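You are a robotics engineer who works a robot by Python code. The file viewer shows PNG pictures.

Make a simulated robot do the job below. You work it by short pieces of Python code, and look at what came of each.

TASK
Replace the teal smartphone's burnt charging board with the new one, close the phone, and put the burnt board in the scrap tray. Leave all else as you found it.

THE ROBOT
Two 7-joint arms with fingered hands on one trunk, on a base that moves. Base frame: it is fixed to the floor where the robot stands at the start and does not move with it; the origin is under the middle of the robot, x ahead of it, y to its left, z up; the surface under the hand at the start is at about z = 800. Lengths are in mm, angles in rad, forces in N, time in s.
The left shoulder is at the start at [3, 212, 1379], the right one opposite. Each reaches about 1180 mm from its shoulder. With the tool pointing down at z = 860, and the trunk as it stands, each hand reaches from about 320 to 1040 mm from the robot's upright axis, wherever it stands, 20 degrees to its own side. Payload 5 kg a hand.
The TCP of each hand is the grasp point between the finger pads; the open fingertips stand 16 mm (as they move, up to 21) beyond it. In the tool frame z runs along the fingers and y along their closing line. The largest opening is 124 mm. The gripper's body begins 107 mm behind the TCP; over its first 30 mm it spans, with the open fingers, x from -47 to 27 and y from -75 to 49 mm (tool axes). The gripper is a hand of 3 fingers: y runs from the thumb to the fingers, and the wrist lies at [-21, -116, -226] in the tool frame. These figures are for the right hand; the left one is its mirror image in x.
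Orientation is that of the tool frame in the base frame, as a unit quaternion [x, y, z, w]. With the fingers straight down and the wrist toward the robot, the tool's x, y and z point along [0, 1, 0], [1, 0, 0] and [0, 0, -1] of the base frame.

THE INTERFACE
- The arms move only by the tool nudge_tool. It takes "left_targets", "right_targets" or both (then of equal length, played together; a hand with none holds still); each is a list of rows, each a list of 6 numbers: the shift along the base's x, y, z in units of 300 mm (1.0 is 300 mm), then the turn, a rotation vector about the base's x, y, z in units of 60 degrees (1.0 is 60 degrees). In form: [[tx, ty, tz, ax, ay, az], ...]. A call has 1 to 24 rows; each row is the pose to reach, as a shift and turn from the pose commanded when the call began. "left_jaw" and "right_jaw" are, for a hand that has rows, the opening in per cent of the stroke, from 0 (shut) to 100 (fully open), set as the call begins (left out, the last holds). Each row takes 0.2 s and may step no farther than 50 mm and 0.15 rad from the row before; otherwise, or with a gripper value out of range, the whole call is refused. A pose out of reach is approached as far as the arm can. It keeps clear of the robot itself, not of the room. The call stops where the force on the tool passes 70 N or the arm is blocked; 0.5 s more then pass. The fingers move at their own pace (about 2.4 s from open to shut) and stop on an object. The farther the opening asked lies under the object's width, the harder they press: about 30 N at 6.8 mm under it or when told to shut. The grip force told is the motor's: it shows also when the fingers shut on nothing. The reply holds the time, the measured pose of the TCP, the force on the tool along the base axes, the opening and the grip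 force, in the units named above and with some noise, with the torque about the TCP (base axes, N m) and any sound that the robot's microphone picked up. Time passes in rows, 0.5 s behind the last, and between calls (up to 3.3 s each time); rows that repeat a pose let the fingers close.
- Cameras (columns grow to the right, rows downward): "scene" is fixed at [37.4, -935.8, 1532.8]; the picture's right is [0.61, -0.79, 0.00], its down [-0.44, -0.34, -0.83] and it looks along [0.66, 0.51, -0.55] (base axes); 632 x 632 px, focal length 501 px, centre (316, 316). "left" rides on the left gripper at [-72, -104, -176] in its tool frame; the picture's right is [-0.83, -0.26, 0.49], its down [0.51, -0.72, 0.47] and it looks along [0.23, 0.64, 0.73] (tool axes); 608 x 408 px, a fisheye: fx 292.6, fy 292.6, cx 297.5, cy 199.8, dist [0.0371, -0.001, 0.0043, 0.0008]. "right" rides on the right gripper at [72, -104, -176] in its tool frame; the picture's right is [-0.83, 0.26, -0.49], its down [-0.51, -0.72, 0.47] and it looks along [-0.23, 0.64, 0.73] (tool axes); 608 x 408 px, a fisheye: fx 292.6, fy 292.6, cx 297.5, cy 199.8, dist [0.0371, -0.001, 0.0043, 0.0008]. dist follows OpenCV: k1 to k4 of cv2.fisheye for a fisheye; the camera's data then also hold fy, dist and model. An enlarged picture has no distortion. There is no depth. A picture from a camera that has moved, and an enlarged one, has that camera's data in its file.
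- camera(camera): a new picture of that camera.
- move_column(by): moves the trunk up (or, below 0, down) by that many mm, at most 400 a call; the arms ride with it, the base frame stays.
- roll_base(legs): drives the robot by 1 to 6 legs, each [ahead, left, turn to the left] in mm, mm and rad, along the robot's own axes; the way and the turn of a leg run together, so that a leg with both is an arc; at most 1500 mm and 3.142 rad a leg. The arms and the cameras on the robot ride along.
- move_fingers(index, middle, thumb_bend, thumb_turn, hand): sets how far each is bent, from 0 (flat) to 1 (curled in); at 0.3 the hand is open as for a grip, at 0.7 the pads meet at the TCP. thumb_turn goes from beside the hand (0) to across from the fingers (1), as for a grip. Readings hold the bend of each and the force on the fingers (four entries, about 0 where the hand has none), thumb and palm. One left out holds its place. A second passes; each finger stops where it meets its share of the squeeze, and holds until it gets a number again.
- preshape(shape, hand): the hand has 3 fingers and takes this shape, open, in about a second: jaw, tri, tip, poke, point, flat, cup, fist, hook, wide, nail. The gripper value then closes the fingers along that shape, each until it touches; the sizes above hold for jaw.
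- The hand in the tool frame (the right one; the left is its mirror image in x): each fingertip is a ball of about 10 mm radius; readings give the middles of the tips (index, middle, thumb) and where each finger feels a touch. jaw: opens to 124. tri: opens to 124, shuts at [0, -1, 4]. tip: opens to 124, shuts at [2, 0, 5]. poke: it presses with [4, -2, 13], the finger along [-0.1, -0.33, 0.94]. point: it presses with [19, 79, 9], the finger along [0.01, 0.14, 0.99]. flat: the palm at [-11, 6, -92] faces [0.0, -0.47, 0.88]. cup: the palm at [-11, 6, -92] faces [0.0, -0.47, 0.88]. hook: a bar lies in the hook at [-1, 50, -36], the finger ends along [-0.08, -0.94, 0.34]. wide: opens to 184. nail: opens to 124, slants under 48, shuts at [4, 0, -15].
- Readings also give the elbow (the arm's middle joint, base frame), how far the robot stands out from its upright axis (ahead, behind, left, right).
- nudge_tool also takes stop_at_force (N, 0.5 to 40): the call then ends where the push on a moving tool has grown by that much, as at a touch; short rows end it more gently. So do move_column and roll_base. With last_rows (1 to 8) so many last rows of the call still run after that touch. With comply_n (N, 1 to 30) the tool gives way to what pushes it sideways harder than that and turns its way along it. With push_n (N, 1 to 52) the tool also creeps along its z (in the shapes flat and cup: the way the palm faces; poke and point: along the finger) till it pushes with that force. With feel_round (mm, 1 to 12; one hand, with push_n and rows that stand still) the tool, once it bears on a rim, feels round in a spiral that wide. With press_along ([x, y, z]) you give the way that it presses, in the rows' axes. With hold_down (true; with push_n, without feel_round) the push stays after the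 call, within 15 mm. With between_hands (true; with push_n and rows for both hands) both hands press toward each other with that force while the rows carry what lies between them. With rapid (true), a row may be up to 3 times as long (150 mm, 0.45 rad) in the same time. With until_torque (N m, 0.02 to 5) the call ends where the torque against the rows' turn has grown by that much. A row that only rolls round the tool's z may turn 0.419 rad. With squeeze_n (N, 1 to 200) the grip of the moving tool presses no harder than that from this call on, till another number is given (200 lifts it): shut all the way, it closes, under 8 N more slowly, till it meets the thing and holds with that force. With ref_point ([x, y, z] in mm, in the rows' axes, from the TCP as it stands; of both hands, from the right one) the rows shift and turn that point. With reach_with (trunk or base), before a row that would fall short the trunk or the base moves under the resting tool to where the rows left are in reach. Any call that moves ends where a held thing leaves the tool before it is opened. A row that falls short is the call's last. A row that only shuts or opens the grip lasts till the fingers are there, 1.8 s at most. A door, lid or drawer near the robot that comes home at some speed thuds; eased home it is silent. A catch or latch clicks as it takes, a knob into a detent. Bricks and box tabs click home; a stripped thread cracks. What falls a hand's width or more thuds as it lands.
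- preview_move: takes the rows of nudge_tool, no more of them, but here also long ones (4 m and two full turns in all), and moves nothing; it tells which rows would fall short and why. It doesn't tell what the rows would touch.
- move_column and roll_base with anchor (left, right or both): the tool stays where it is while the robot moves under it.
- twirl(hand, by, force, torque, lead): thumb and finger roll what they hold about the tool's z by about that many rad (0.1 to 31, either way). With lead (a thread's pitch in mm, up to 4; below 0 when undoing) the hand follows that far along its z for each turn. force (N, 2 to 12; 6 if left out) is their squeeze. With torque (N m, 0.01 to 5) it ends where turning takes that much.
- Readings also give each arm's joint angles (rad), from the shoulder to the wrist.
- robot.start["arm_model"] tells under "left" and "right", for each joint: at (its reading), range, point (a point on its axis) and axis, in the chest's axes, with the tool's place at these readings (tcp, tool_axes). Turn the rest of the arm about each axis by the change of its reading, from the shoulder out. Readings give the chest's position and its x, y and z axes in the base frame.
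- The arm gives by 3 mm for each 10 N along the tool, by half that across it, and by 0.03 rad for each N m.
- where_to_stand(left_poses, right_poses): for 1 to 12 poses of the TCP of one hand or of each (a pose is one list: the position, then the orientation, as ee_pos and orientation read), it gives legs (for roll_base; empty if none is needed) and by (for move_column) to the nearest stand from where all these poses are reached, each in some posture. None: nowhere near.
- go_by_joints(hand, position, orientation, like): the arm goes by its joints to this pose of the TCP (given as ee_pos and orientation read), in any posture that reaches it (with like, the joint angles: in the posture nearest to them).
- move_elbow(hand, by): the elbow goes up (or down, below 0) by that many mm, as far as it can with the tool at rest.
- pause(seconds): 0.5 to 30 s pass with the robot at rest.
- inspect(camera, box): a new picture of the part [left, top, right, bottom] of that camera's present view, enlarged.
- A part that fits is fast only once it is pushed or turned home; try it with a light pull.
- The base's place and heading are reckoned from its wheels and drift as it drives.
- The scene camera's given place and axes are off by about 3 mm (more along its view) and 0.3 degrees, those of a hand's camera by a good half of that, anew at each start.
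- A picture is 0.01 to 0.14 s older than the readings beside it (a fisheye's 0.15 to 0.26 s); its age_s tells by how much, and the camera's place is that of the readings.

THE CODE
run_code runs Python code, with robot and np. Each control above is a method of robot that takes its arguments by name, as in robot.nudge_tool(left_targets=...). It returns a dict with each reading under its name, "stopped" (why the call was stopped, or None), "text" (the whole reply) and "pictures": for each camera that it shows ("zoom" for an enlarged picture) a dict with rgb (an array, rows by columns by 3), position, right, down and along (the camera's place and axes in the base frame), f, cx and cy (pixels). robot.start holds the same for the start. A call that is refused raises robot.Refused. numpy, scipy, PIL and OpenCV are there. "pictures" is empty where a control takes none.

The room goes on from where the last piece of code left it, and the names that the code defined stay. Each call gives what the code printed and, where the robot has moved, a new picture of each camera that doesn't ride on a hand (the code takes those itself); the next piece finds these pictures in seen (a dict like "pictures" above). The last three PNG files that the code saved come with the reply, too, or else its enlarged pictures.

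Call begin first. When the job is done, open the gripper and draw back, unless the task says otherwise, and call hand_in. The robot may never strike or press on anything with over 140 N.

Request:
begin()

```text
The code runs in /workdir/runs/start0.
time: 0.0
left_ee_pos: [625.8, 296.4, 1126.6]
left_orientation: [0.707, 0.707, 0.0, -0.001]
left_wrist_force: [1.2, 0.7, -0.5]
left_ft_torque: [-0.01, -0.02, -0.01]
left_gripper_width: 123.7
left_grasp_force: 0.0
left_shape: jaw
left_bend: [0.3, 0.3, 0.3, 0.97]
left_finger forces: [0.1, 0.0, 0.0, 0.1, 0.0, 0.0]
left_fingertips: [[-9.0, 70.7, 3.5], [15.9, 71.0, 5.3], [-0.2, -73.0, 2.2]]
left_joint angles: [0.681, -0.073, 0.298, 2.103, -0.051, -2.004, -0.325]
left_elbow: [285.6, 185.8, 993.0]
right_ee_pos: [624.8, -246.4, 928.2]
right_orientation: [0.708, 0.707, 0.0, -0.001]
right_wrist_force: [1.0, 0.1, -0.8]
right_ft_torque: [-0.04, -0.03, -0.01]
right_gripper_width: 123.7
right_grasp_force: 0.1
right_shape: jaw
right_bend: [0.3, 0.3, 0.3, 0.97]
right_finger forces: [0.0, 0.0, 0.1, 0.0, 0.2, 0.1]
right_fingertips: [[8.9, 70.6, 3.9], [-15.5, 71.4, 4.6], [0.1, -71.9, 1.5]]
right_joint angles: [0.319, 0.23, -0.042, 2.004, 0.19, -1.543, 0.133]
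right_elbow: [131.8, -320.3, 928.0]
trunk travel left (down, up): [-563.0, 0.0]
robot x, y, heading: [1.8, -0.2, 0.002]
stands out: [723.0, 260.0, 376.0, 390.0]
chest position: [-16.8, -0.4, 1381.6]
chest axes: [[0.9931, 0.0, -0.1172], [0.0, 1.0, 0.0], [0.1172, 0.0, 0.9931]]
at 0 s; pictures: scene
```

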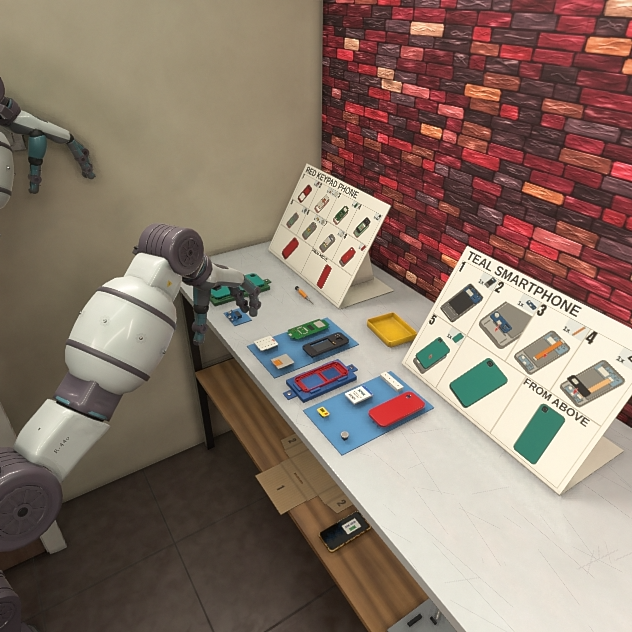

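```python
from PIL import Image
def save(p,name): Image.fromarray(np.asarray(p['rgb']).astype(np.uint8)).save(name)
def insp(cam,box,name):
    r=robot.inspect(camera=cam,box=box); p=r['pictures']['zoom']; save(p,name); return p
z1=insp('scene',[400,235,632,500],'a.png')
z2=insp('scene',[190,255,310,345],'b.png')
z3=insp('scene',[240,300,440,460],'c.png')
print(z1['rgb'].shape, {k:v for k,v in z1.items() if k!='rgb'})
print(robot.start.keys())
```

```text
(632, 632, 3) {'position': array([  37.4, -935.8, 1532.8]), 'right': array([ 0.6084, -0.7936,  0.    ]), 'down': array([-0.4375, -0.3354, -0.8343]), 'along': array([ 0.6621,  0.5076, -0.5513]), 'f': 1194.3, 'cx': -121.6, 'cy': 193.2, 'age_s': 0.112}
dict_keys(['stopped', 'text', 'time', 'left_ee_pos', 'left_orientation', 'left_wrist_force', 'left_ft_torque', 'left_gripper_width', 'left_grasp_force', 'left_shape', 'left_bend', 'left_finger forces', 'left_fingertips', 'left_joint angles', 'left_elbow', 'right_ee_pos', 'right_orientation', 'right_wrist_force', 'right_ft_torque', 'right_gripper_width', 'right_grasp_force', 'right_shape', 'right_bend', 'right_finger forces', 'right_fingertips', 'right_joint angles', 'right_elbow', 'trunk travel left (down, up)', 'robot x, y, heading', 'stands out', 'chest position', 'chest axes', 'pictures', 'arm_model'])
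at 0 s; pictures: a.png, b.png, c.png
```

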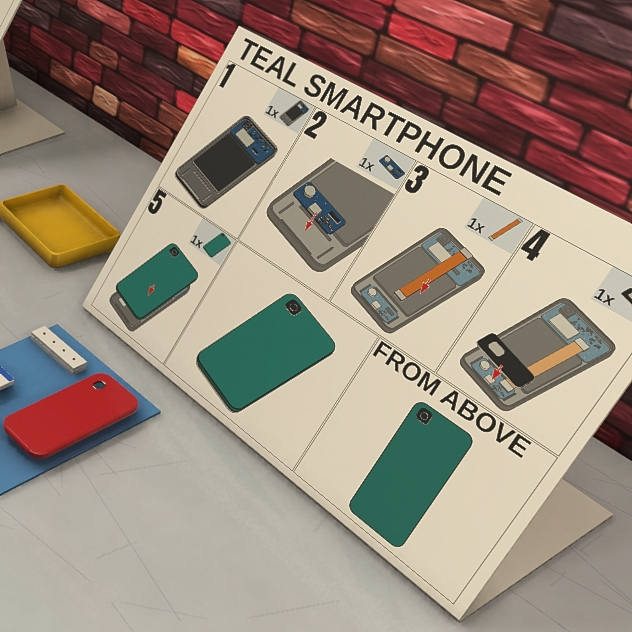

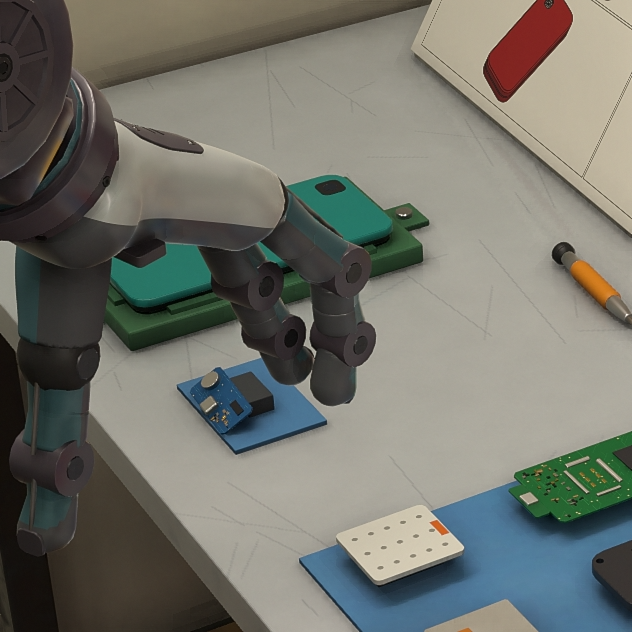

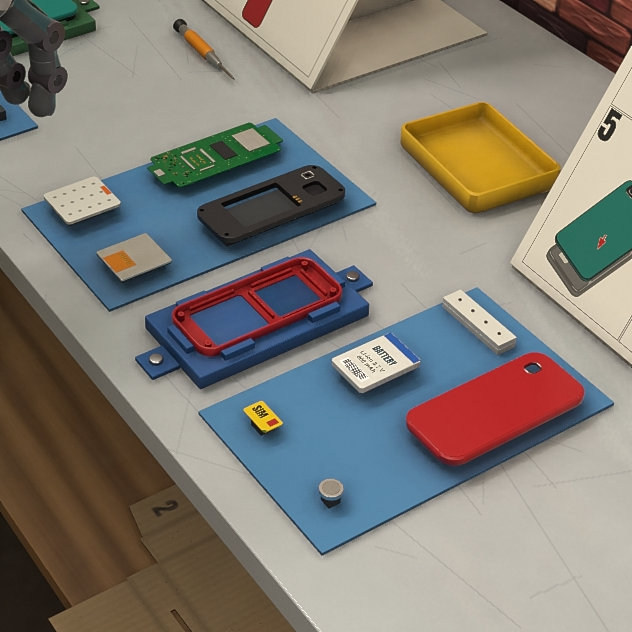

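```python
z1=insp('scene',[435,255,545,365],'a.png')
z2=insp('scene',[510,300,632,422],'b.png')
z3=insp('scene',[400,305,520,425],'c.png')
```

```text
at 0 s; pictures: a.png, b.png, c.png
```

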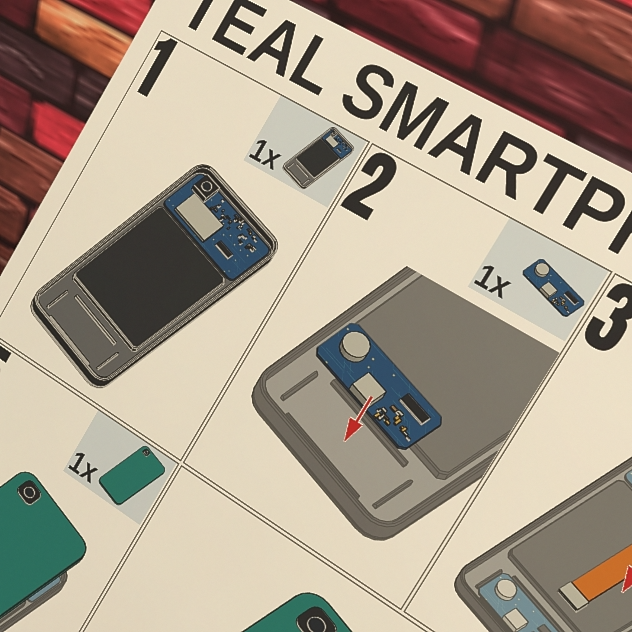

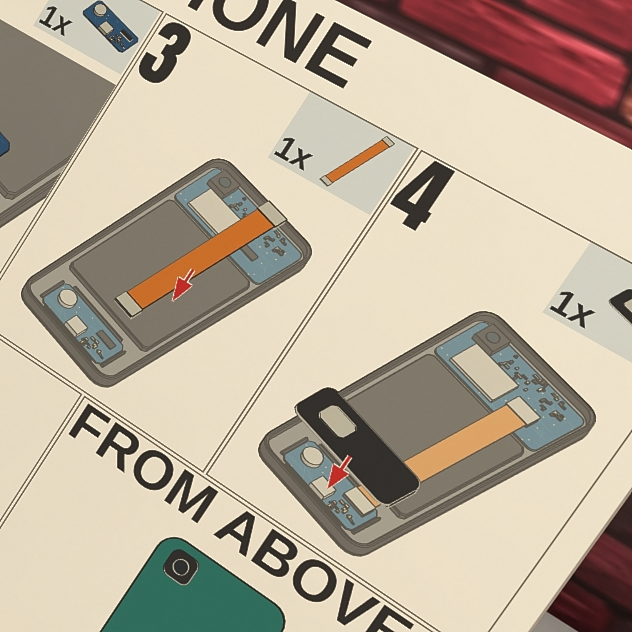

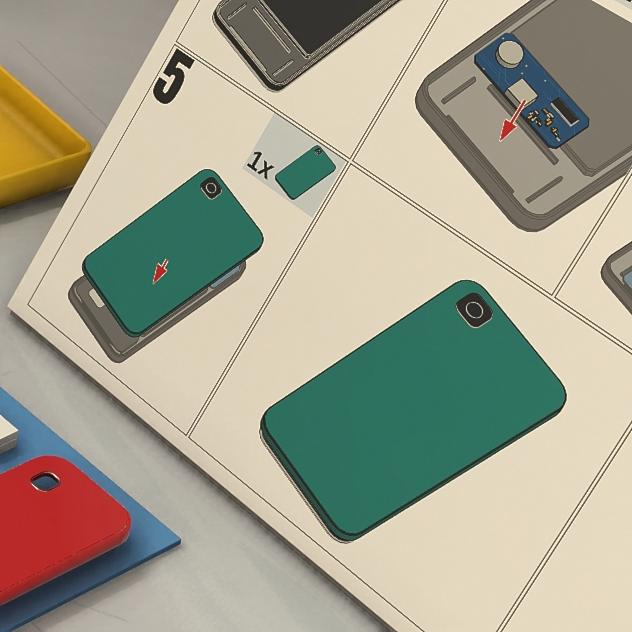

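```python
r=robot.camera(camera='left'); pl=r['pictures']['left']; save(pl,'a.png')
r=robot.camera(camera='right'); pr=r['pictures']['right']; save(pr,'b.png')
print({k:v for k,v in pl.items() if k!='rgb'})
print(robot.start['arm_model'])
```

```text
{'position': array([ 523. ,  224.4, 1303.3]), 'right': array([-0.2613, -0.8302, -0.4924]), 'down': array([-0.7216,  0.5069, -0.4716]), 'along': array([ 0.6411,  0.232 , -0.7315]), 'f': 292.6, 'cx': 297.5, 'cy': 199.8, 'fy': 292.6, 'dist': array([ 0.0371, -0.001 ,  0.0043,  0.0008]), 'model': 'fisheye', 'age_s': 0.246}
{'left': {'at': [0.68155, -0.07365, 0.29775, 2.10312, -0.05096, -2.00294, -0.32446], 'range': [[-1.15192, 2.96706], [-0.40143, 2.56563], [-2.56563, 2.56563], [0.03491, 2.51327], [-2.86234, 2.86234], [-2.00713, 2.00713], [-3.00197, 3.00197]], 'point': [[20.0, 127.9, 0.0], [20.0, 211.7, 0.0], [110.2, 201.2, -111.2], [347.7, 187.0, -349.5], [427.9, 231.0, -236.0], [527.8, 317.9, 33.6], [565.8, 317.9, -6.2]], 'axis': [[0.0, -1.0, 0.0], [0.7766, 0.0, 0.63], [-0.6283, 0.0736, 0.7745], [0.1835, -0.9534, 0.2395], [-0.3325, -0.2895, -0.8976], [0.2304, -0.9478, 0.2204], [-0.6912, 0.0, 0.7227]], 'slides': [False, False, False, False, False, False, False], 'tcp': [669.2, 296.6, -176.8], 'tool_axes': [[0.0, 1.0, 0.0], [0.9931, -0.0001, 0.1171], [0.1171, 0.0, -0.9931]]}, 'right': {'at': [0.3187, 0.23038, -0.04119, 2.00381, 0.18954, -1.54235, 0.13282], 'range': [[-1.15192, 2.96706], [-0.40143, 2.56563], [-2.56563, 2.56563], [0.03491, 2.51327], [-2.86234, 2.86234], [-2.00713, 2.00713], [-3.00197, 3.00197]], 'point': [[20.0, -128.0, 0.0], [20.0, -211.7, 0.0], [63.8, -244.5, -132.7], [200.1, -319.5, -431.4], [328.4, -307.7, -363.1], [549.4, -268.0, -163.7], [587.4, -268.0, -203.5]], 'axis': [[0.0, -1.0, 0.0], [-0.9497, 0.0, -0.3133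], [0.305, -0.2284, -0.9246], [-0.0324, -0.9728, 0.2296], [0.736, 0.1322, 0.664], [0.0956, -0.9912, 0.0914], [0.6909, 0.0, -0.7229]], 'slides': [False, False, False, False, False, False, False], 'tcp': [690.7, -246.6, -374.2], 'tool_axes': [[0.0002, 1.0, 0.0001], [0.9932, -0.0002, 0.1167], [0.1167, 0.0001, -0.9932]]}}
at 0 s; pictures: a.png, b.png
```

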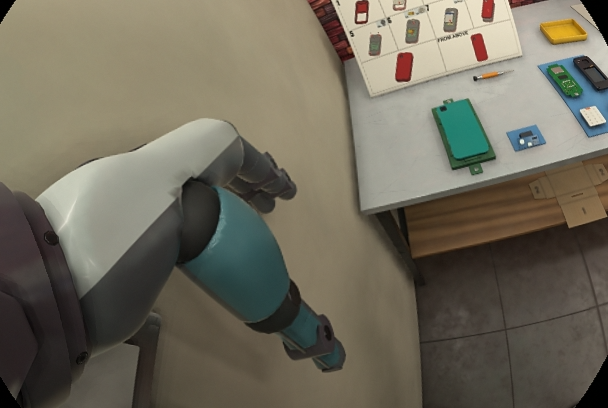

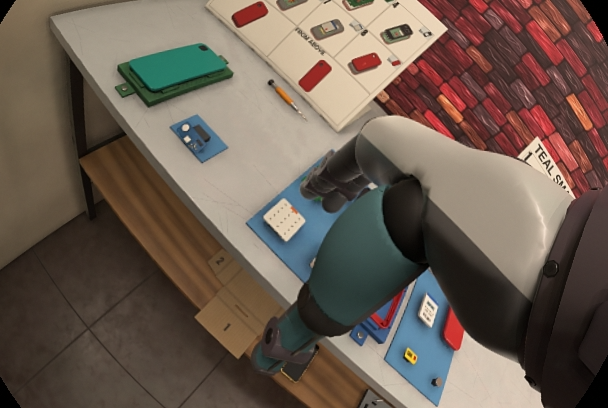

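```python
import cv2
from scipy.spatial.transform import Rotation as Rot
def ray(p,u,v):
    if p.get('model')=='fisheye':
        K=np.array([[p['f'],0,p['cx']],[0,p['fy'],p['cy']],[0,0,1.]])
        x,y=cv2.fisheye.undistortPoints(np.array([[[u,v]]],float),K,np.array(p['dist'],float))[0,0]
    else:
        x=(u-p['cx'])/p['f']; y=(v-p['cy'])/p['f']
    d=x*np.array(p['right'])+y*np.array(p['down'])+np.array(p['along'])
    return np.array(p['position'],float), d/np.linalg.norm(d)
def onz(p,u,v,z):
    o,d=ray(p,u,v); return o+d*(z-o[2])/d[2]
def proj(p,X):
    X=np.array(X,float)-np.array(p['position'])
    c=np.array([X@p['right'],X@p['down'],X@p['along']])
    if p.get('model')=='fisheye':
        r=np.hypot(c[0],c[1]); th=np.arctan2(r,c[2]); k=p['dist']
        td=th*(1+k[0]*th**2+k[1]*th**4+k[2]*th**6+k[3]*th**8)
        return np.array([p['cx']+p['f']*td*c[0]/r,p['cy']+p['fy']*td*c[1]/r])
    return np.array([p['cx']+p['f']*c[0]/c[2],p['cy']+p['f']*c[1]/c[2]])
def tri(obs):
    A=np.zeros((3,3));b=np.zeros(3)
    rs=[ray(*o) for o in obs]
    for o,d in rs:
        M=np.eye(3)-np.outer(d,d);A+=M;b+=M@o
    X=np.linalg.solve(A,b)
    return X,[float(np.linalg.norm(np.cross(X-o,d))) for o,d in rs]
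np.set_printoptions(precision=2,suppress=True)
zl=insp('left',[420,70,560,190],'a.png')
zr=insp('right',[105,25,255,175],'b.png')
zr2=insp('right',[165,105,235,175],'c.png')
print({k:v for k,v in zl.items() if k!='rgb'})
```

```text
{'position': array([ 523. ,  224.4, 1303.3]), 'right': array([-0.26, -0.83, -0.49]), 'down': array([-0.72,  0.51, -0.47]), 'along': array([ 0.64,  0.23, -0.73]), 'f': 714.7, 'cx': -316.0, 'cy': 544.7, 'age_s': 0.246}
at 0 s; pictures: a.png, b.png, c.png
```

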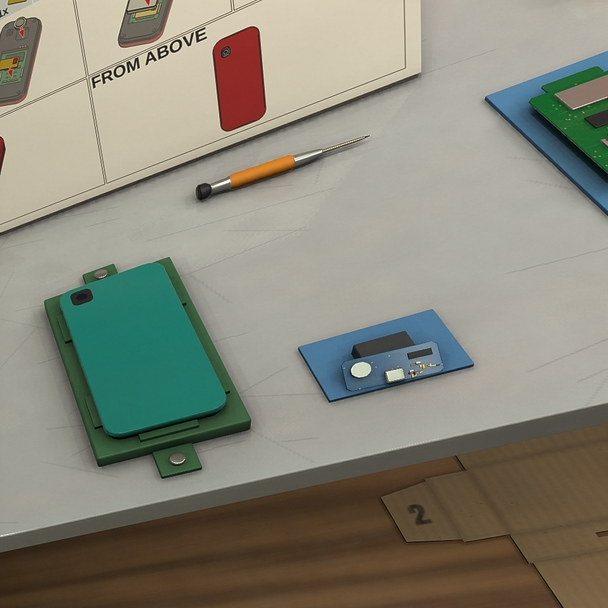

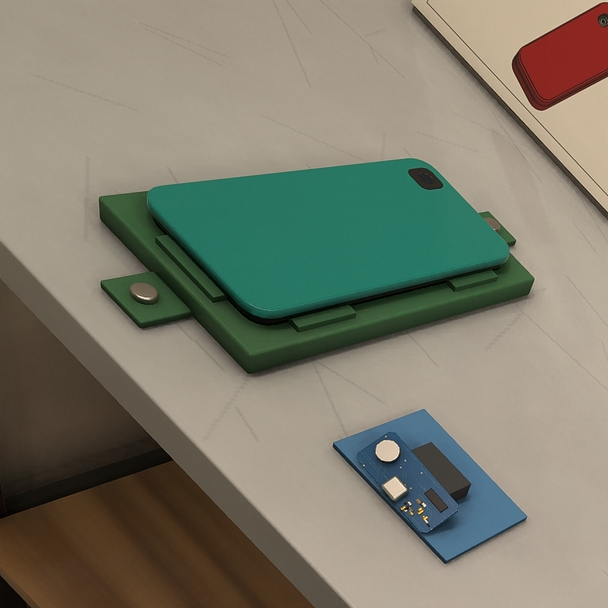

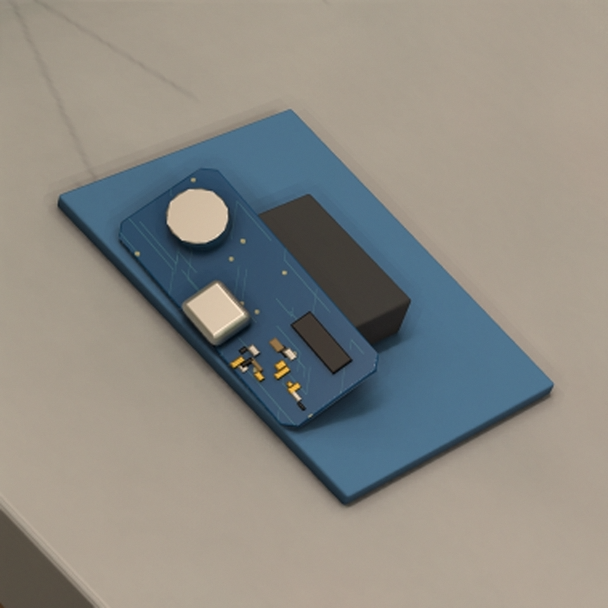

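```python
pairs={'mat+x+y':((298,347),(423,409)),'mat+x-y':((434,309),(527,517)),'mat-x-y':((474,365),(447,561)),'mat-x+y':((330,401),(333,443)),
'motor':((360,370),(388,450)),'usb':((394,375),(394,487)),'conn':((419,353),(436,500)),'screw near':((177,458),(144,291)),'cam':((81,296),(425,178)),
'jig-x-y top':((251,418),(251,358)),'jig-x+y top':((97,452),(99,196))}
for k,(a,b) in pairs.items(): print(k,*tri([(zl,*a),(zr,*b)]))
sc=robot.start['pictures']['scene']
for k,uv in {'tray':(391,329),'tl':(367,320),'tt':(393,312),'tr':(417,333),'tb':(391,345)}.items(): print(k,onz(sc,*uv,810))
```

```text
mat+x+y [827.43 -82.21 799.19] [1.0024783835102404, 1.0024783835101556]
mat+x-y [ 803.47 -148.74  798.97] [1.2221446755056231, 1.2221446755054903]
mat-x-y [ 757.39 -131.61  797.84] [1.231956366078169, 1.2319563660780046]
mat-x+y [780.29 -65.2  799.35] [1.002558593482337, 1.0025585934821646]
motor [785.1  -86.09 808.47] [1.190215606670574, 1.1902156066706038]
usb [772.65 -97.   804.5 ] [0.8736630773633597, 0.8736630773635311]
conn [ 776.3  -114.21  807.46] [0.7742267215732066, 0.774226721573525]
screw near [793.54  26.23 804.59] [0.7492684997818477, 0.7492684997820968]
cam [954.16  -9.7  819.6 ] [1.174719237096961, 1.1747192370969546]
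jig-x-y top [790.74 -21.8  808.21] [0.04310449057835072, 0.04310449057848191]
jig-x+y top [822.05  63.61 811.68] [1.311888633984859, 1.311888633984679]
tray [ 973.27 -456.37  810.  ]
tl [ 970.84 -386.41  810.  ]
tt [1044.87 -420.53  810.  ]
tr [ 997.54 -516.6   810.  ]
tb [ 914.82 -490.6   810.  ]
at 0 s; pictures: none, as the robot has not moved
```

```python
print('table corner', tri([(pl,362,210),(pr,50,18)]))
for uv in [(362,210),(345,62),(500,180),(606,157)]: print(onz(pl,*uv,798))
print('floor/wall')
for uv in [(418,260),(420,330),(422,400)]: print(onz(pl,*uv,0))
for uv in [(0,268),(80,212)]: print(onz(pr,*uv,0))
for uv in [(60,505),(200,447),(130,475)]: print(onz(sc,*uv,0))
for uv in [(210,257),(270,241),(180,285),(455,631),(300,430)]: print(onz(sc,*uv,798))
print('board red');
for uv in [(370,96),(523,55)]: print(onz(pl,*uv,798))
for uv in [(268,250),(338,308),(393,291),(401,362),(559,494),(624,452)]: print(onz(sc,*uv,798))
```

```text
table corner (array([850.87, 262.28, 797.59]), [0.3081383497014495, 0.30813834970108167])
[850.96 262.18 798.  ]
[1364.45   74.48  798.  ]
[747.89   2.1  798.  ]
[ 658.54 -209.97  798.  ]
floor/wall
[978.72 197.53   0.  ]
[692.59 327.09   0.  ]
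[418.17 433.8    0.  ]
[514.15 400.82   0.  ]
[863.82 273.6    0.  ]
[366.53 456.37   0.  ]
[847.55 266.65   0.  ]
[595.61 371.03   0.  ]
[986.08 224.1  798.  ]
[1195.1   151.22  798.  ]
[807.94 158.15 798.  ]
[ 416.92 -883.65  798.  ]
[ 575.77 -483.15  798.  ]
board red
[1146.69   94.02  798.  ]
[ 986.1  -300.86  798.  ]
[1138.64  109.53  798.  ]
[ 987.79 -282.78  798.  ]
[1158.35 -355.74  798.  ]
[ 885.99 -535.48  798.  ]
[ 732.31 -932.93  798.  ]
[  904.07 -1003.4    798.  ]
at 0 s; pictures: none, as the robot has not moved
```

```python
print(tri([(sc,280,514),(pr,238,358)]), tri([(sc,256,476),(pr,195,317)]))
S=robot.start
cur=dict(S)
def upd(r):
    global cur
    cur=r; return r
def brief(r,h):
    return f"t={r['time']} {h} pos={np.array(r[h+'_ee_pos'])} q={r[h+'_orientation']} F={r[h+'_wrist_force']} T={r[h+'_ft_torque']} w={r[h+'_gripper_width']} g={r[h+'_grasp_force']} stop={r['stopped']}"
rows=[[-200/300*i/6,-70/300*i/6,0,0,0,0] for i in range(1,7)]
print(robot.preview_move(left_targets=rows)['text'])
r=upd(robot.nudge_tool(left_targets=rows))
print(r['text'])
print(r['pictures'].keys())
```

```text
(array([ 608.06, -386.99,  411.26]), [3.753113814222761, 3.753113814222782]) (array([ 656.64, -256.59,  410.58]), [2.543721479707793, 2.5437214797080063])
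left hand would fall short: row 5, 6 (row 5: joint 4 at its end (1 is at the shoulder); short by 8.0 mm and 0.0 rad; the last pose is in reach with the trunk moved by -350.0 mm; with reach_with the robot looks for a place from which the rows are in reach)
left fingertips at the last pose, as now bent (base frame): [[498.0, 218.0, 1123.0], [498.0, 243.0, 1122.0], [355.0, 227.0, 1125.0]]
time: 1.0
left_ee_pos: [627.2, 293.1, 1127.8]
left_orientation: [0.707, 0.707, 0.0, -0.001]
left_wrist_force: [-0.4, 0.4, 0.4]
left_ft_torque: [0.02, 0.01, 0.02]
left_gripper_width: 123.7
left_grasp_force: 0.1
left_shape: jaw
left_bend: [0.3, 0.3, 0.3, 0.97]
left_finger forces: [0.0, 0.0, 0.0, 0.0, 0.0, 0.1]
left_fingertips: [[-9.0, 70.7, 3.5], [15.9, 71.0, 5.3], [-0.2, -73.0, 2.2]]
left_joint angles: [0.665, -0.014, 0.251, 2.103, 0.01, -2.005, -0.246]
left_elbow: [279.9, 216.8, 988.5]
right_ee_pos: [626.0, -247.4, 928.0]
right_orientation: [0.708, 0.707, 0.001, -0.001]
right_wrist_force: [0.5, 0.1, -0.3]
right_ft_torque: [-0.03, 0.05, -0.05]
right_gripper_width: 123.6
right_grasp_force: 0.1
right_shape: jaw
right_bend: [0.3, 0.3, 0.3, 0.97]
right_finger forces: [0.1, 0.0, 0.1, 0.0, 0.0, 0.0]
right_fingertips: [[8.9, 70.6, 3.9], [-15.5, 71.4, 4.6], [0.1, -71.9, 1.5]]
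right_joint angles: [0.319, 0.23, -0.042, 2.004, 0.19, -1.543, 0.133]
right_elbow: [129.1, -319.2, 929.5]
left joints allow a turn about the tool's z of: [3.84, -1.745]
the left forearm leant on something, up to 40 N
trunk travel left (down, up): [-563.0, 0.0]
robot x, y, heading: [1.8, -0.2, 0.002]
stands out: [723.0, 260.0, 377.0, 391.0]
chest position: [-17.1, -1.0, 1381.4]
chest axes: [[0.993, 0.0003, -0.1178], [-0.0002, 1.0, 0.0009], [0.1178, -0.0009, 0.993]]
stops so far: 1
stopped in row 1 (left hand): the arm was blocked (forearm on something outside); the commanded pose is now the measured one
dict_keys([])
at 1 s; pictures: scene
```

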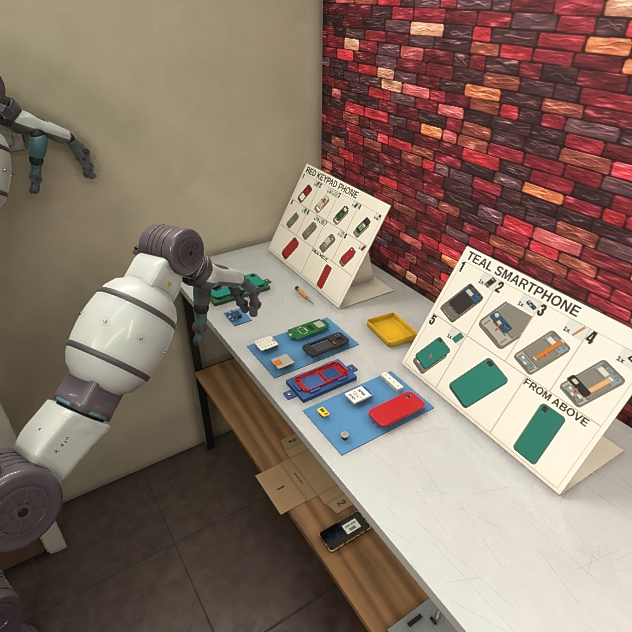

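```python
r=robot.camera(camera='left'); pl=r['pictures']['left']; save(pl,'a.png')
z=insp('scene',[0,330,240,570],'b.png')
z=insp('scene',[0,60,240,300],'c.png')
```

```text
at 1 s; pictures: a.png, b.png, c.png
```

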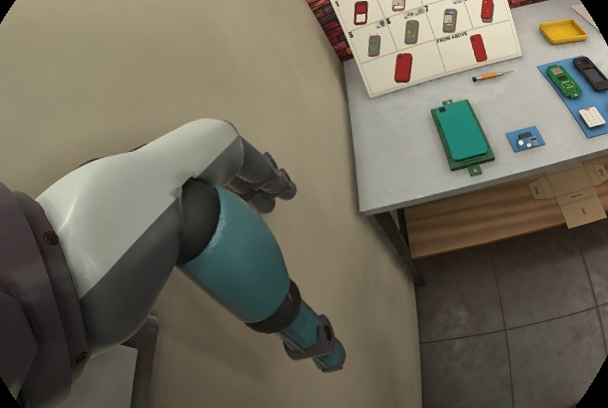

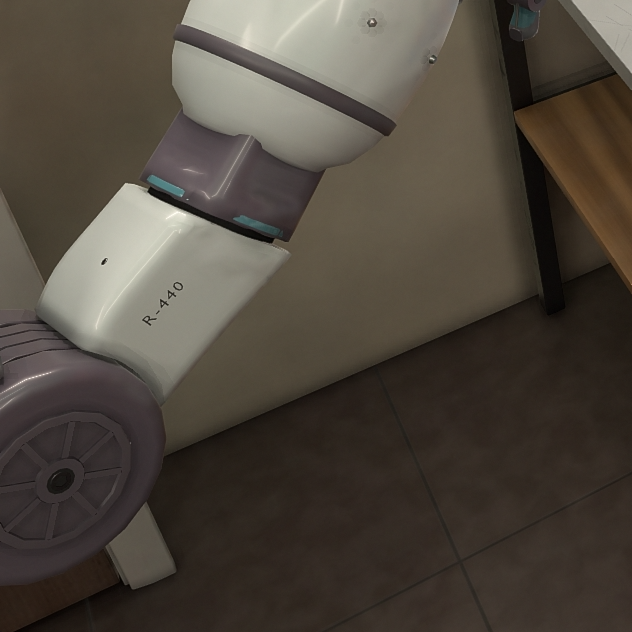

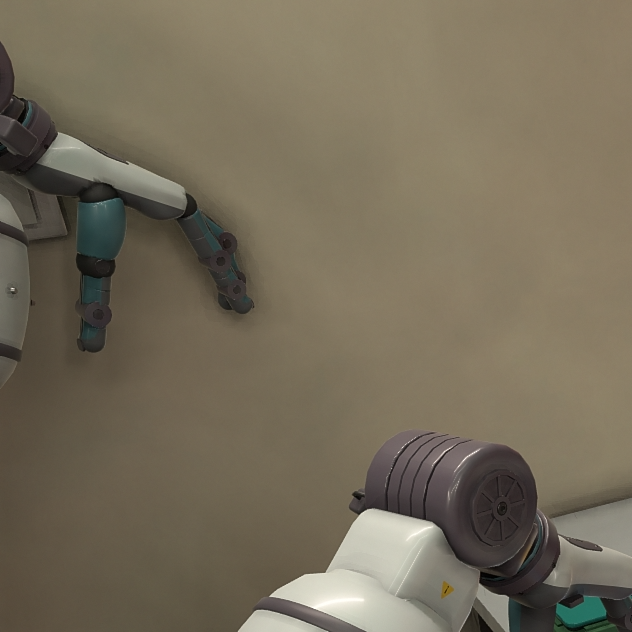

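```python
th=np.radians(-20.7); U=np.array([np.cos(th),np.sin(th),0]); V=np.array([-np.sin(th),np.cos(th),0]); Z=np.array([0,0,1.])
def uv(X): X=np.array(X); return np.array([X@U,X@V,X[2]])
X,e=tri([(z,68,233),(pl,155,316)]); print(X,uv(X),e)
def onv(p,a,b,v):
    o,d=ray(p,a,b); return o+d*(v-o@V)/(d@V)
for ab in [(68,233),(60,195),(30,240)]: print(onv(z,*ab,555),uv(onv(z,*ab,555)))
for ab in [(66,547),(50,553),(20,562)]: print(uv(onz(sc,*ab,0)))
for X in [[366.53,456.37,0],[847.55,266.65,0],[850.96,262.18,798],[1364.45,74.48,798],[692.59,327.09,0],[418.17,433.8,0],[608,-387,411],[656,-256,410]]: print(uv(X))
print(uv([510,314,1353]),uv(cur['left_elbow']),uv([698,309,1122]))
```

```text
[ 585.93  354.66 1207.61] [ 422.74  538.87 1207.61] [3.3421519335912477, 3.3421519335911034]
[ 589.12  370.69 1203.37] [ 420.05  555.   1203.37]
[ 592.    369.6  1236.68] [ 423.14  555.   1236.68]
[ 559.42  381.91 1201.6 ] [ 388.31  555.   1201.6 ]
[172.07 375.77   0.  ]
[124.5 380.9  -0. ]
[ 38.76 398.46  -0.  ]
[181.55 556.47   0.  ]
[698.58 549.02   0.  ]
[703.35 546.05 798.  ]
[1250.04  551.97  798.  ]
[532.26 550.79   0.  ]
[237.84 553.61   0.  ]
[ 705.54 -147.1   411.  ]
[704.14  -7.59 410.  ]
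[ 366.09  474.   1353.  ] [185.2  301.74 988.5 ] [ 543.72  535.78 1122.  ]
at 1 s; pictures: none, as the robot has not moved
```

```python
r=upd(robot.roll_base(legs=[[60,-110,0]]))
print(r['text'])
```

```text
time: 3.0
left_ee_pos: [688.5, 180.2, 1127.1]
left_orientation: [0.708, 0.706, 0.0, -0.001]
left_wrist_force: [0.0, 0.2, -0.2]
left_ft_torque: [0.01, 0.06, -0.06]
left_gripper_width: 123.7
left_grasp_force: 0.0
left_shape: jaw
left_bend: [0.3, 0.3, 0.3, 0.97]
left_finger forces: [0.0, 0.0, 0.1, 0.0, 0.0, 0.0]
left_fingertips: [[-9.0, 70.7, 3.5], [15.9, 71.0, 5.3], [-0.2, -73.0, 2.2]]
left_joint angles: [0.667, -0.016, 0.251, 2.103, 0.01, -2.005, -0.246]
left_elbow: [344.5, 102.8, 990.8]
right_ee_pos: [684.4, -359.7, 928.7]
right_orientation: [0.708, 0.706, 0.0, 0.0]
right_wrist_force: [-0.4, -0.1, 0.1]
right_ft_torque: [0.04, 0.0, 0.03]
right_gripper_width: 123.6
right_grasp_force: 0.0
right_shape: jaw
right_bend: [0.3, 0.3, 0.3, 0.97]
right_finger forces: [0.0, 0.0, 0.0, 0.0, 0.0, 0.1]
right_fingertips: [[8.9, 70.6, 3.9], [-15.5, 71.4, 4.6], [0.1, -71.9, 1.5]]
right_joint angles: [0.319, 0.23, -0.042, 2.004, 0.188, -1.543, 0.134]
right_elbow: [191.4, -431.0, 929.0]
the left forearm leant on something, up to 7 N
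trunk travel left (down, up): [-563.0, 0.0]
robot x, y, heading: [60.0, -111.0, -0.004]
stands out: [724.0, 260.0, 377.0, 391.0]
chest position: [43.7, -112.6, 1380.8]
chest axes: [[0.993, -0.0027, -0.1184], [0.0029, 1.0, 0.0009], [0.1184, -0.0013, 0.993]]
stops so far: 1
at 3 s; pictures: scene
```

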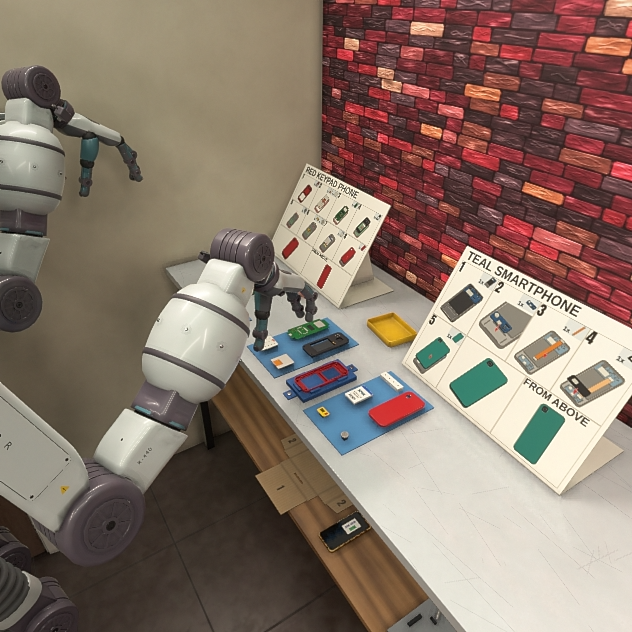

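```python
def pose(h,r=None):
    r=r or cur
    return np.array(r[h+'_ee_pos'],float), Rot.from_quat(r[h+'_orientation'])
def Rdown(ang):
    # tool z down, tool y at heading ang (rad, base frame)
    y=np.array([np.cos(ang),np.sin(ang),0]); z=np.array([0,0,-1.]); x=np.cross(y,z)
    return Rot.from_matrix(np.c_[x,y,z])
CMD={h:pose(h) for h in ('left','right')}
def mkrows(h,P,R,step=35,astep=0.11,n=None):
    p0,R0=CMD[h]
    P=p0 if P is None else np.array(P,float); R=R0 if R is None else R
    d=P-p0; rv=(R*R0.inv()).as_rotvec()
    n=n or max(1,int(np.ceil(np.linalg.norm(d)/step)),int(np.ceil(np.linalg.norm(rv)/astep)))
    return [list(d*i/n/300)+list(rv*i/n/(np.pi/3)) for i in range(1,n+1)],P,R
def prev(h,P=None,R=None):
    rows,P,R=mkrows(h,P,R,n=8)
    print(robot.preview_move(**{h+'_targets':rows})['text'])
def extra(r):
    for l in r['text'].split('\n'):
        if ':' not in l or not l.split(':')[0].startswith(('left_','right_','time','trunk travel','robot x','stands out','chest','stops so far')):
            if 'allow a turn' not in l and not l.startswith('pictures'): print('   >>',l)
def goto(h,P=None,R=None,step=35,astep=0.11,hold=0,jaw=None,quiet=False,**kw):
    rows,P,R=mkrows(h,P,R,step,astep)
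    while len(rows)+hold>24:
        k=min(22,len(rows)-1)
        a={h+'_targets':rows[:k]}
        if jaw is not None: a[h+'_jaw']=jaw
        r=upd(robot.nudge_tool(**a,**kw)); extra(r)
        if r['stopped']: CMD[h]=pose(h); print(brief(r,h)); return r
        p0,R0=CMD[h]; CMD[h]=(p0+np.array(rows[k-1][:3])*300, Rot.from_rotvec(np.array(rows[k-1][3:])*np.pi/3)*R0)
        rows,P,R=mkrows(h,P,R,step,astep)
    a={h+'_targets':rows+[rows[-1]]*hold}
    if jaw is not None: a[h+'_jaw']=jaw
    r=upd(robot.nudge_tool(**a,**kw))
    if r['stopped'] or 'push_n' in kw or 'comply_n' in kw or 'fell short' in r['text'] or 'short by' in r['text']: CMD[h]=pose(h)
    else: CMD[h]=(P,R)
    if not quiet: print(brief(r,h),'uv',uv(r[h+'_ee_pos']),'elb',uv(r[h+'_elbow']).round())
    extra(r)
    return r
prev('left',[760,60,1050])
r=goto('left',[760,60,1050],step=25)
```

```text
every row is in reach
left fingertips at the last pose, as now bent (base frame): [[830.0, 52.0, 1047.0], [831.0, 77.0, 1046.0], [687.0, 61.0, 1049.0]]
t=4.9 left pos=[ 760.3   62.  1051.9] q=[0.708, 0.706, 0.0, -0.002] F=[-0.7, 0.4, 1.1] T=[0.0, 0.03, -0.03] w=123.6 g=0.0 stop=None uv [ 689.3   326.74 1051.9 ] elb [237. 296. 987.]
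at 5 s; pictures: scene
```

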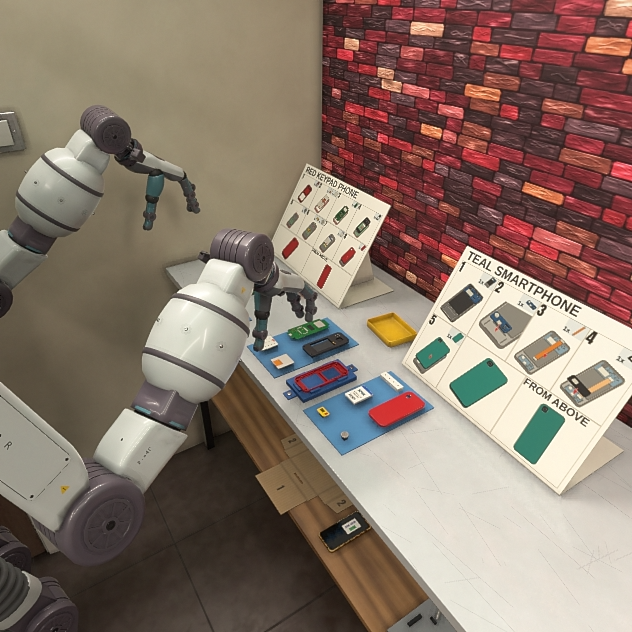

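```python
r=upd(robot.roll_base(legs=[[150,0,0]])); extra(r)
print(r['robot x, y, heading']); CMD={h:pose(h) for h in ('left','right')}
print(brief(r,'left')); print(brief(r,'right'))
def W(u,v,z): return u*U+v*V+z*Z
def cam(c,name=None):
    r=robot.camera(camera=c); p=r['pictures'][c]
    if name: save(p,name)
    return p
def look(c,X,half,name,full=None):
    p=full or cam(c)
    X=np.array(X,float)
    q=proj(p,X); dist=np.linalg.norm(X-p['position']); s=max(half/dist*p['f'],20)
    Hh,Ww=p['rgb'].shape[:2]
    b=[max(0,q[0]-s),max(0,q[1]-s),min(Ww,q[0]+s),min(Hh,q[1]+s)]
    return insp(c,[int(round(t)) for t in b],name)
r=goto('left',W(880,365,930),Rdown(th),step=25)
p=cam('left','a.png')
z1=look('left',W(815,300,815),100,'b.png',p)
```

```text
[210.2, -115.4, -0.003]
t=6.9 left pos=[ 909.    59.5 1051.5] q=[0.708, 0.706, -0.001, 0.0] F=[-0.2, -0.1, 0.1] T=[-0.04, -0.01, -0.03] w=123.6 g=0.0 stop=None
t=6.9 right pos=[ 833.5 -360.5  928.6] q=[0.708, 0.706, 0.0, 0.001] F=[0.1, -0.6, 1.1] T=[0.01, 0.02, 0.02] w=123.6 g=0.0 stop=None
t=8.4 left pos=[953.   28.8 928.3] q=[0.822, 0.569, 0.0, -0.002] F=[-0.1, -0.5, 0.3] T=[0.01, -0.02, 0.03] w=123.6 g=0.0 stop=None uv [881.3 363.8 928.3] elb [361. 352. 980.]
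at 8 s; pictures: scene, a.png, b.png
```

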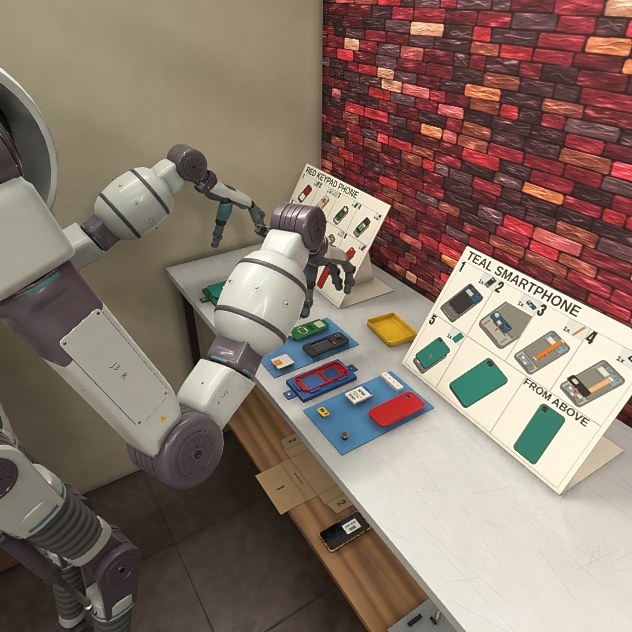

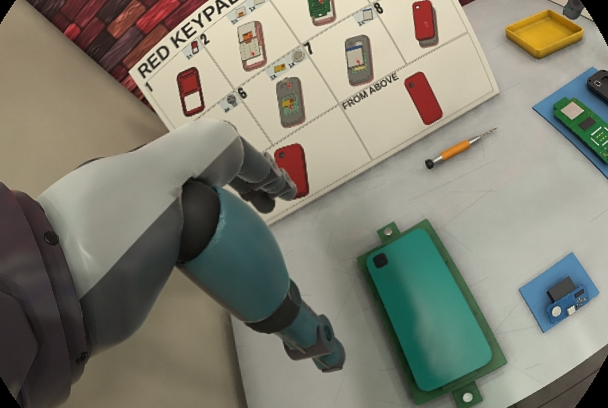

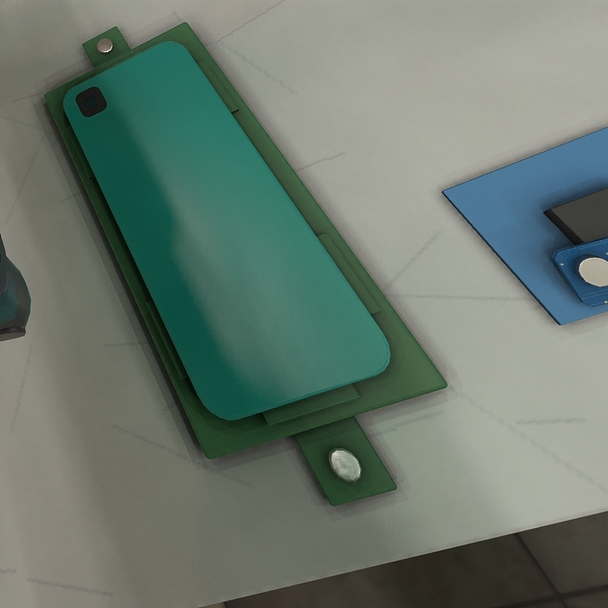

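```python
from PIL import ImageDraw
def projN(p,X):
    X=X-np.array(p['position'])
    c=np.stack([X@p['right'],X@p['down'],X@p['along']],-1)
    if p.get('model')=='fisheye':
        r=np.hypot(c[...,0],c[...,1]); t=np.arctan2(r,c[...,2]); k=p['dist']
        td=t*(1+k[0]*t**2+k[1]*t**4+k[2]*t**6+k[3]*t**8)
        return p['cx']+p['f']*td*c[...,0]/r,p['cy']+p['fy']*td*c[...,1]/r
    return p['cx']+p['f']*c[...,0]/c[...,2],p['cy']+p['f']*c[...,1]/c[...,2]
def orthoim(p,u0,v0,z,half,N=800):
    s=2*half/N; ii=(np.arange(N)-N/2+0.5)*s
    uu=u0-ii[:,None]+0*ii[None,:]; vv=v0-ii[None,:]+0*ii[:,None]
    X=uu[...,None]*U+vv[...,None]*V+z*Z
    a,b=projN(p,X)
    return cv2.remap(np.asarray(p['rgb']).astype(np.uint8),(a-0.5).astype(np.float32),(b-0.5).astype(np.float32),cv2.INTER_CUBIC)
def ortho(p,u0,v0,z,half,name,N=800,g=10,gain=1.0,marks=(),lines=True):
    im=orthoim(p,u0,v0,z,half,N); s=2*half/N
    if gain!=1: im=(255*(im/255.)**(1/gain)).astype(np.uint8)
    I=Image.fromarray(im); d=ImageDraw.Draw(I,'RGBA')
    for t in np.arange(np.ceil((u0-half)/g)*g,u0+half,g):
        y=N/2-(t-u0)/s; d.line([(0,y),(N if lines else 12,y)],fill=(255,255,0,60 if lines else 255)); d.text((2,y-11),f"{t:g}",fill=(255,255,0))
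    for t in np.arange(np.ceil((v0-half)/g)*g,v0+half,g):
        x=N/2-(t-v0)/s; d.line([(x,0),(x,N if lines else 12)],fill=(255,255,0,60 if lines else 255)); d.text((x+2,2),f"{t:g}",fill=(255,255,0))
    for m in marks:
        x=N/2-(m[1]-v0)/s; y=N/2-(m[0]-u0)/s; d.line([(x-6,y),(x+6,y)],fill=(255,0,0)); d.line([(x,y-6),(x,y+6)],fill=(255,0,0))
    I.save(name)
z1=insp('left',[345,205,525,408],'b.png')
ortho(z1,815,300,819,100,'a.png',gain=1.3)
z2=insp('left',[515,250,603,338],'c.png')
ortho(z2,770,180,806,45,'b.png',gain=1.3)
```

```text
at 8 s; pictures: a.png, c.png, b.png
```

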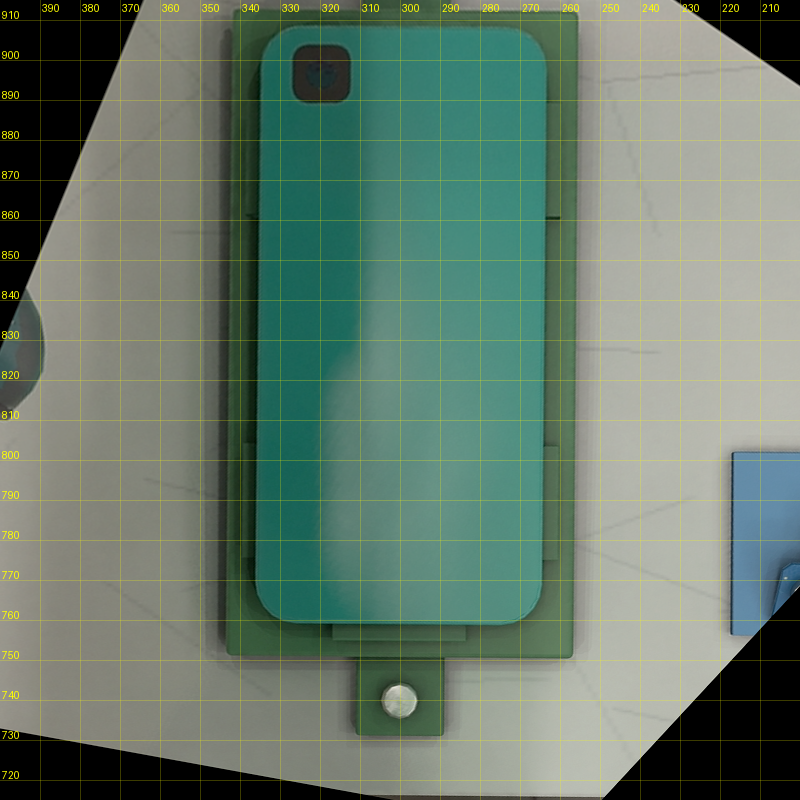

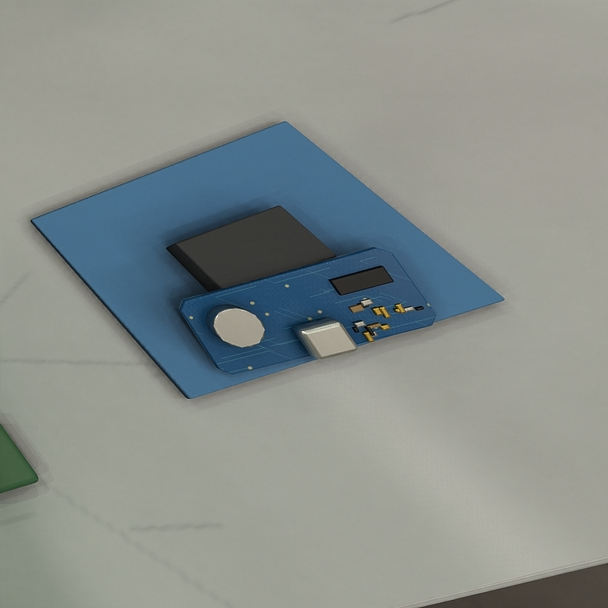

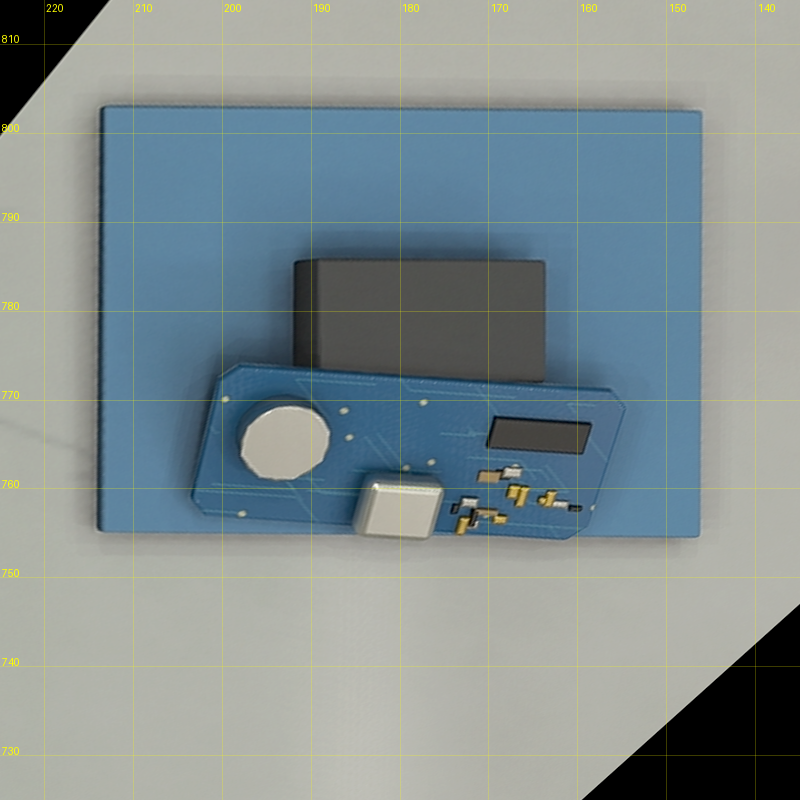

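```python
CAMT={'left':(np.array([-72,-104,-176.]),np.array([-0.83,-0.26,0.49]),np.array([0.51,-0.72,0.47]),np.array([0.23,0.64,0.73])),
      'right':(np.array([72,-104,-176.]),np.array([-0.83,0.26,-0.49]),np.array([-0.51,-0.72,0.47]),np.array([-0.23,0.64,0.73]))}
def viewpose(h,C,T,pix,Rpref):
    o,rt,dn,al=CAMT[h]
    pp=dict(position=np.zeros(3),right=rt,down=dn,along=al,f=292.6,fy=292.6,cx=297.5,cy=199.8,dist=[0.0371,-0.001,0.0043,0.0008],model='fisheye')
    _,dt=ray(pp,*pix)
    d=np.array(T)-np.array(C); d/=np.linalg.norm(d)
    a=Rpref.apply(dt); ax=np.cross(a,d); ang=np.arctan2(np.linalg.norm(ax),a@d)
    R=Rot.from_rotvec(ax/np.linalg.norm(ax)*ang)*Rpref
    P=np.array(C)-R.apply(o)
    sx=1 if h=='right' else -1
    print('TCP',uv(P),'wrist',uv(P+R.apply([-21*sx,-116,-226])),'tool z',uv(R.apply([0,0,1])),'tool y',uv(R.apply([0,1,0])))
    return P,R
r=upd(robot.preshape(shape='fist',hand='left'))
PV,RV=viewpose('left',W(560,290,985),W(810,300,815),(470,250),Rdown(th))
prev('left',PV,RV)
RY=Rdown(th+np.pi/2)
prev('right',W(834,200,920),RY)
```

```text
TCP [732.39 405.78 922.94] wrist [ 500.58  369.68 1022.59] tool z [ 0.62  0.19 -0.76] tool y [0.76 0.11 0.64]
every row is in reach
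left fingertips at the last pose, as now bent (base frame): [[779.0, 116.0, 970.0], [784.0, 138.0, 966.0], [830.0, 91.0, 955.0]]
every row is in reach
right fingertips at the last pose, as now bent (base frame): [[869.0, -38.0, 916.0], [893.0, -46.0, 915.0], [826.0, -175.0, 918.0]]
at 10 s; pictures: scene
```

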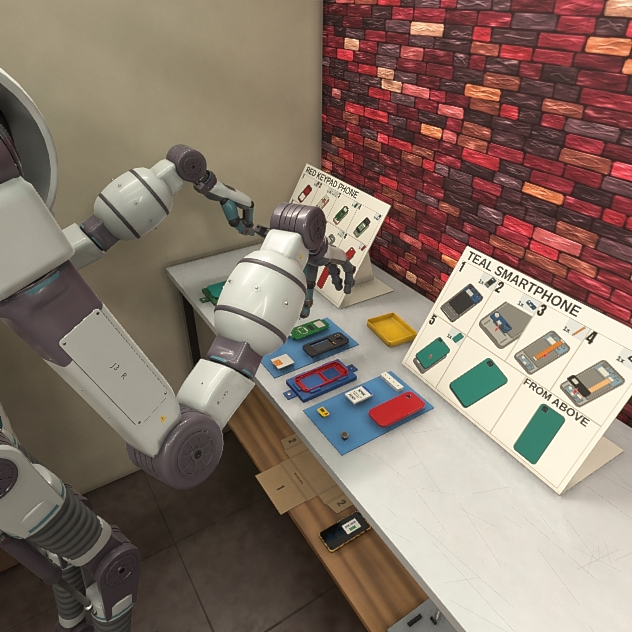

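```python
def staged(h,P,R,n=3,vmax=410,**kw):
    p0,R0=CMD[h]; rv=(R*R0.inv()).as_rotvec()
    for i in range(1,n+1):
        r=goto(h,p0+(P-p0)*i/n,Rot.from_rotvec(rv*i/n)*R0,step=25,astep=0.08,**kw)
        if r['stopped'] or uv(r['left_elbow'])[1]>vmax: print('HALT'); return False
    return True
if staged('left',PV,RV,4):
    staged('right',W(834,200,920),RY,3)
p=cam('left','a.png'); p2=cam('right','b.png')
```

```text
t=11.1 left pos=[923.5  52.1 929.8] q=[0.808, 0.582, 0.065, 0.059] F=[0.5, 0.2, -0.1] T=[-0.04, 0.03, -0.01] w=0.0 g=0.1 stop=None uv [845.47 375.17 929.8 ] elb [291. 344. 950.]
t=12.2 left pos=[911.2  63.4 928.5] q=[0.796, 0.59, 0.096, 0.09] F=[0.3, 0.7, 0.4] T=[-0.01, 0.03, -0.01] w=0.0 g=0.1 stop=stopped in row 3 (left hand): the arm was blocked (forearm on something outside); the commanded pose is now the measured one uv [829.97 381.39 928.5 ] elb [253. 338. 941.]
   >> the left forearm leant on something, up to 39 N
   >> stopped in row 3 (left hand): the arm was blocked (forearm on something outside); the commanded pose is now the measured one
HALT
at 12 s; pictures: scene, a.png, b.png
```

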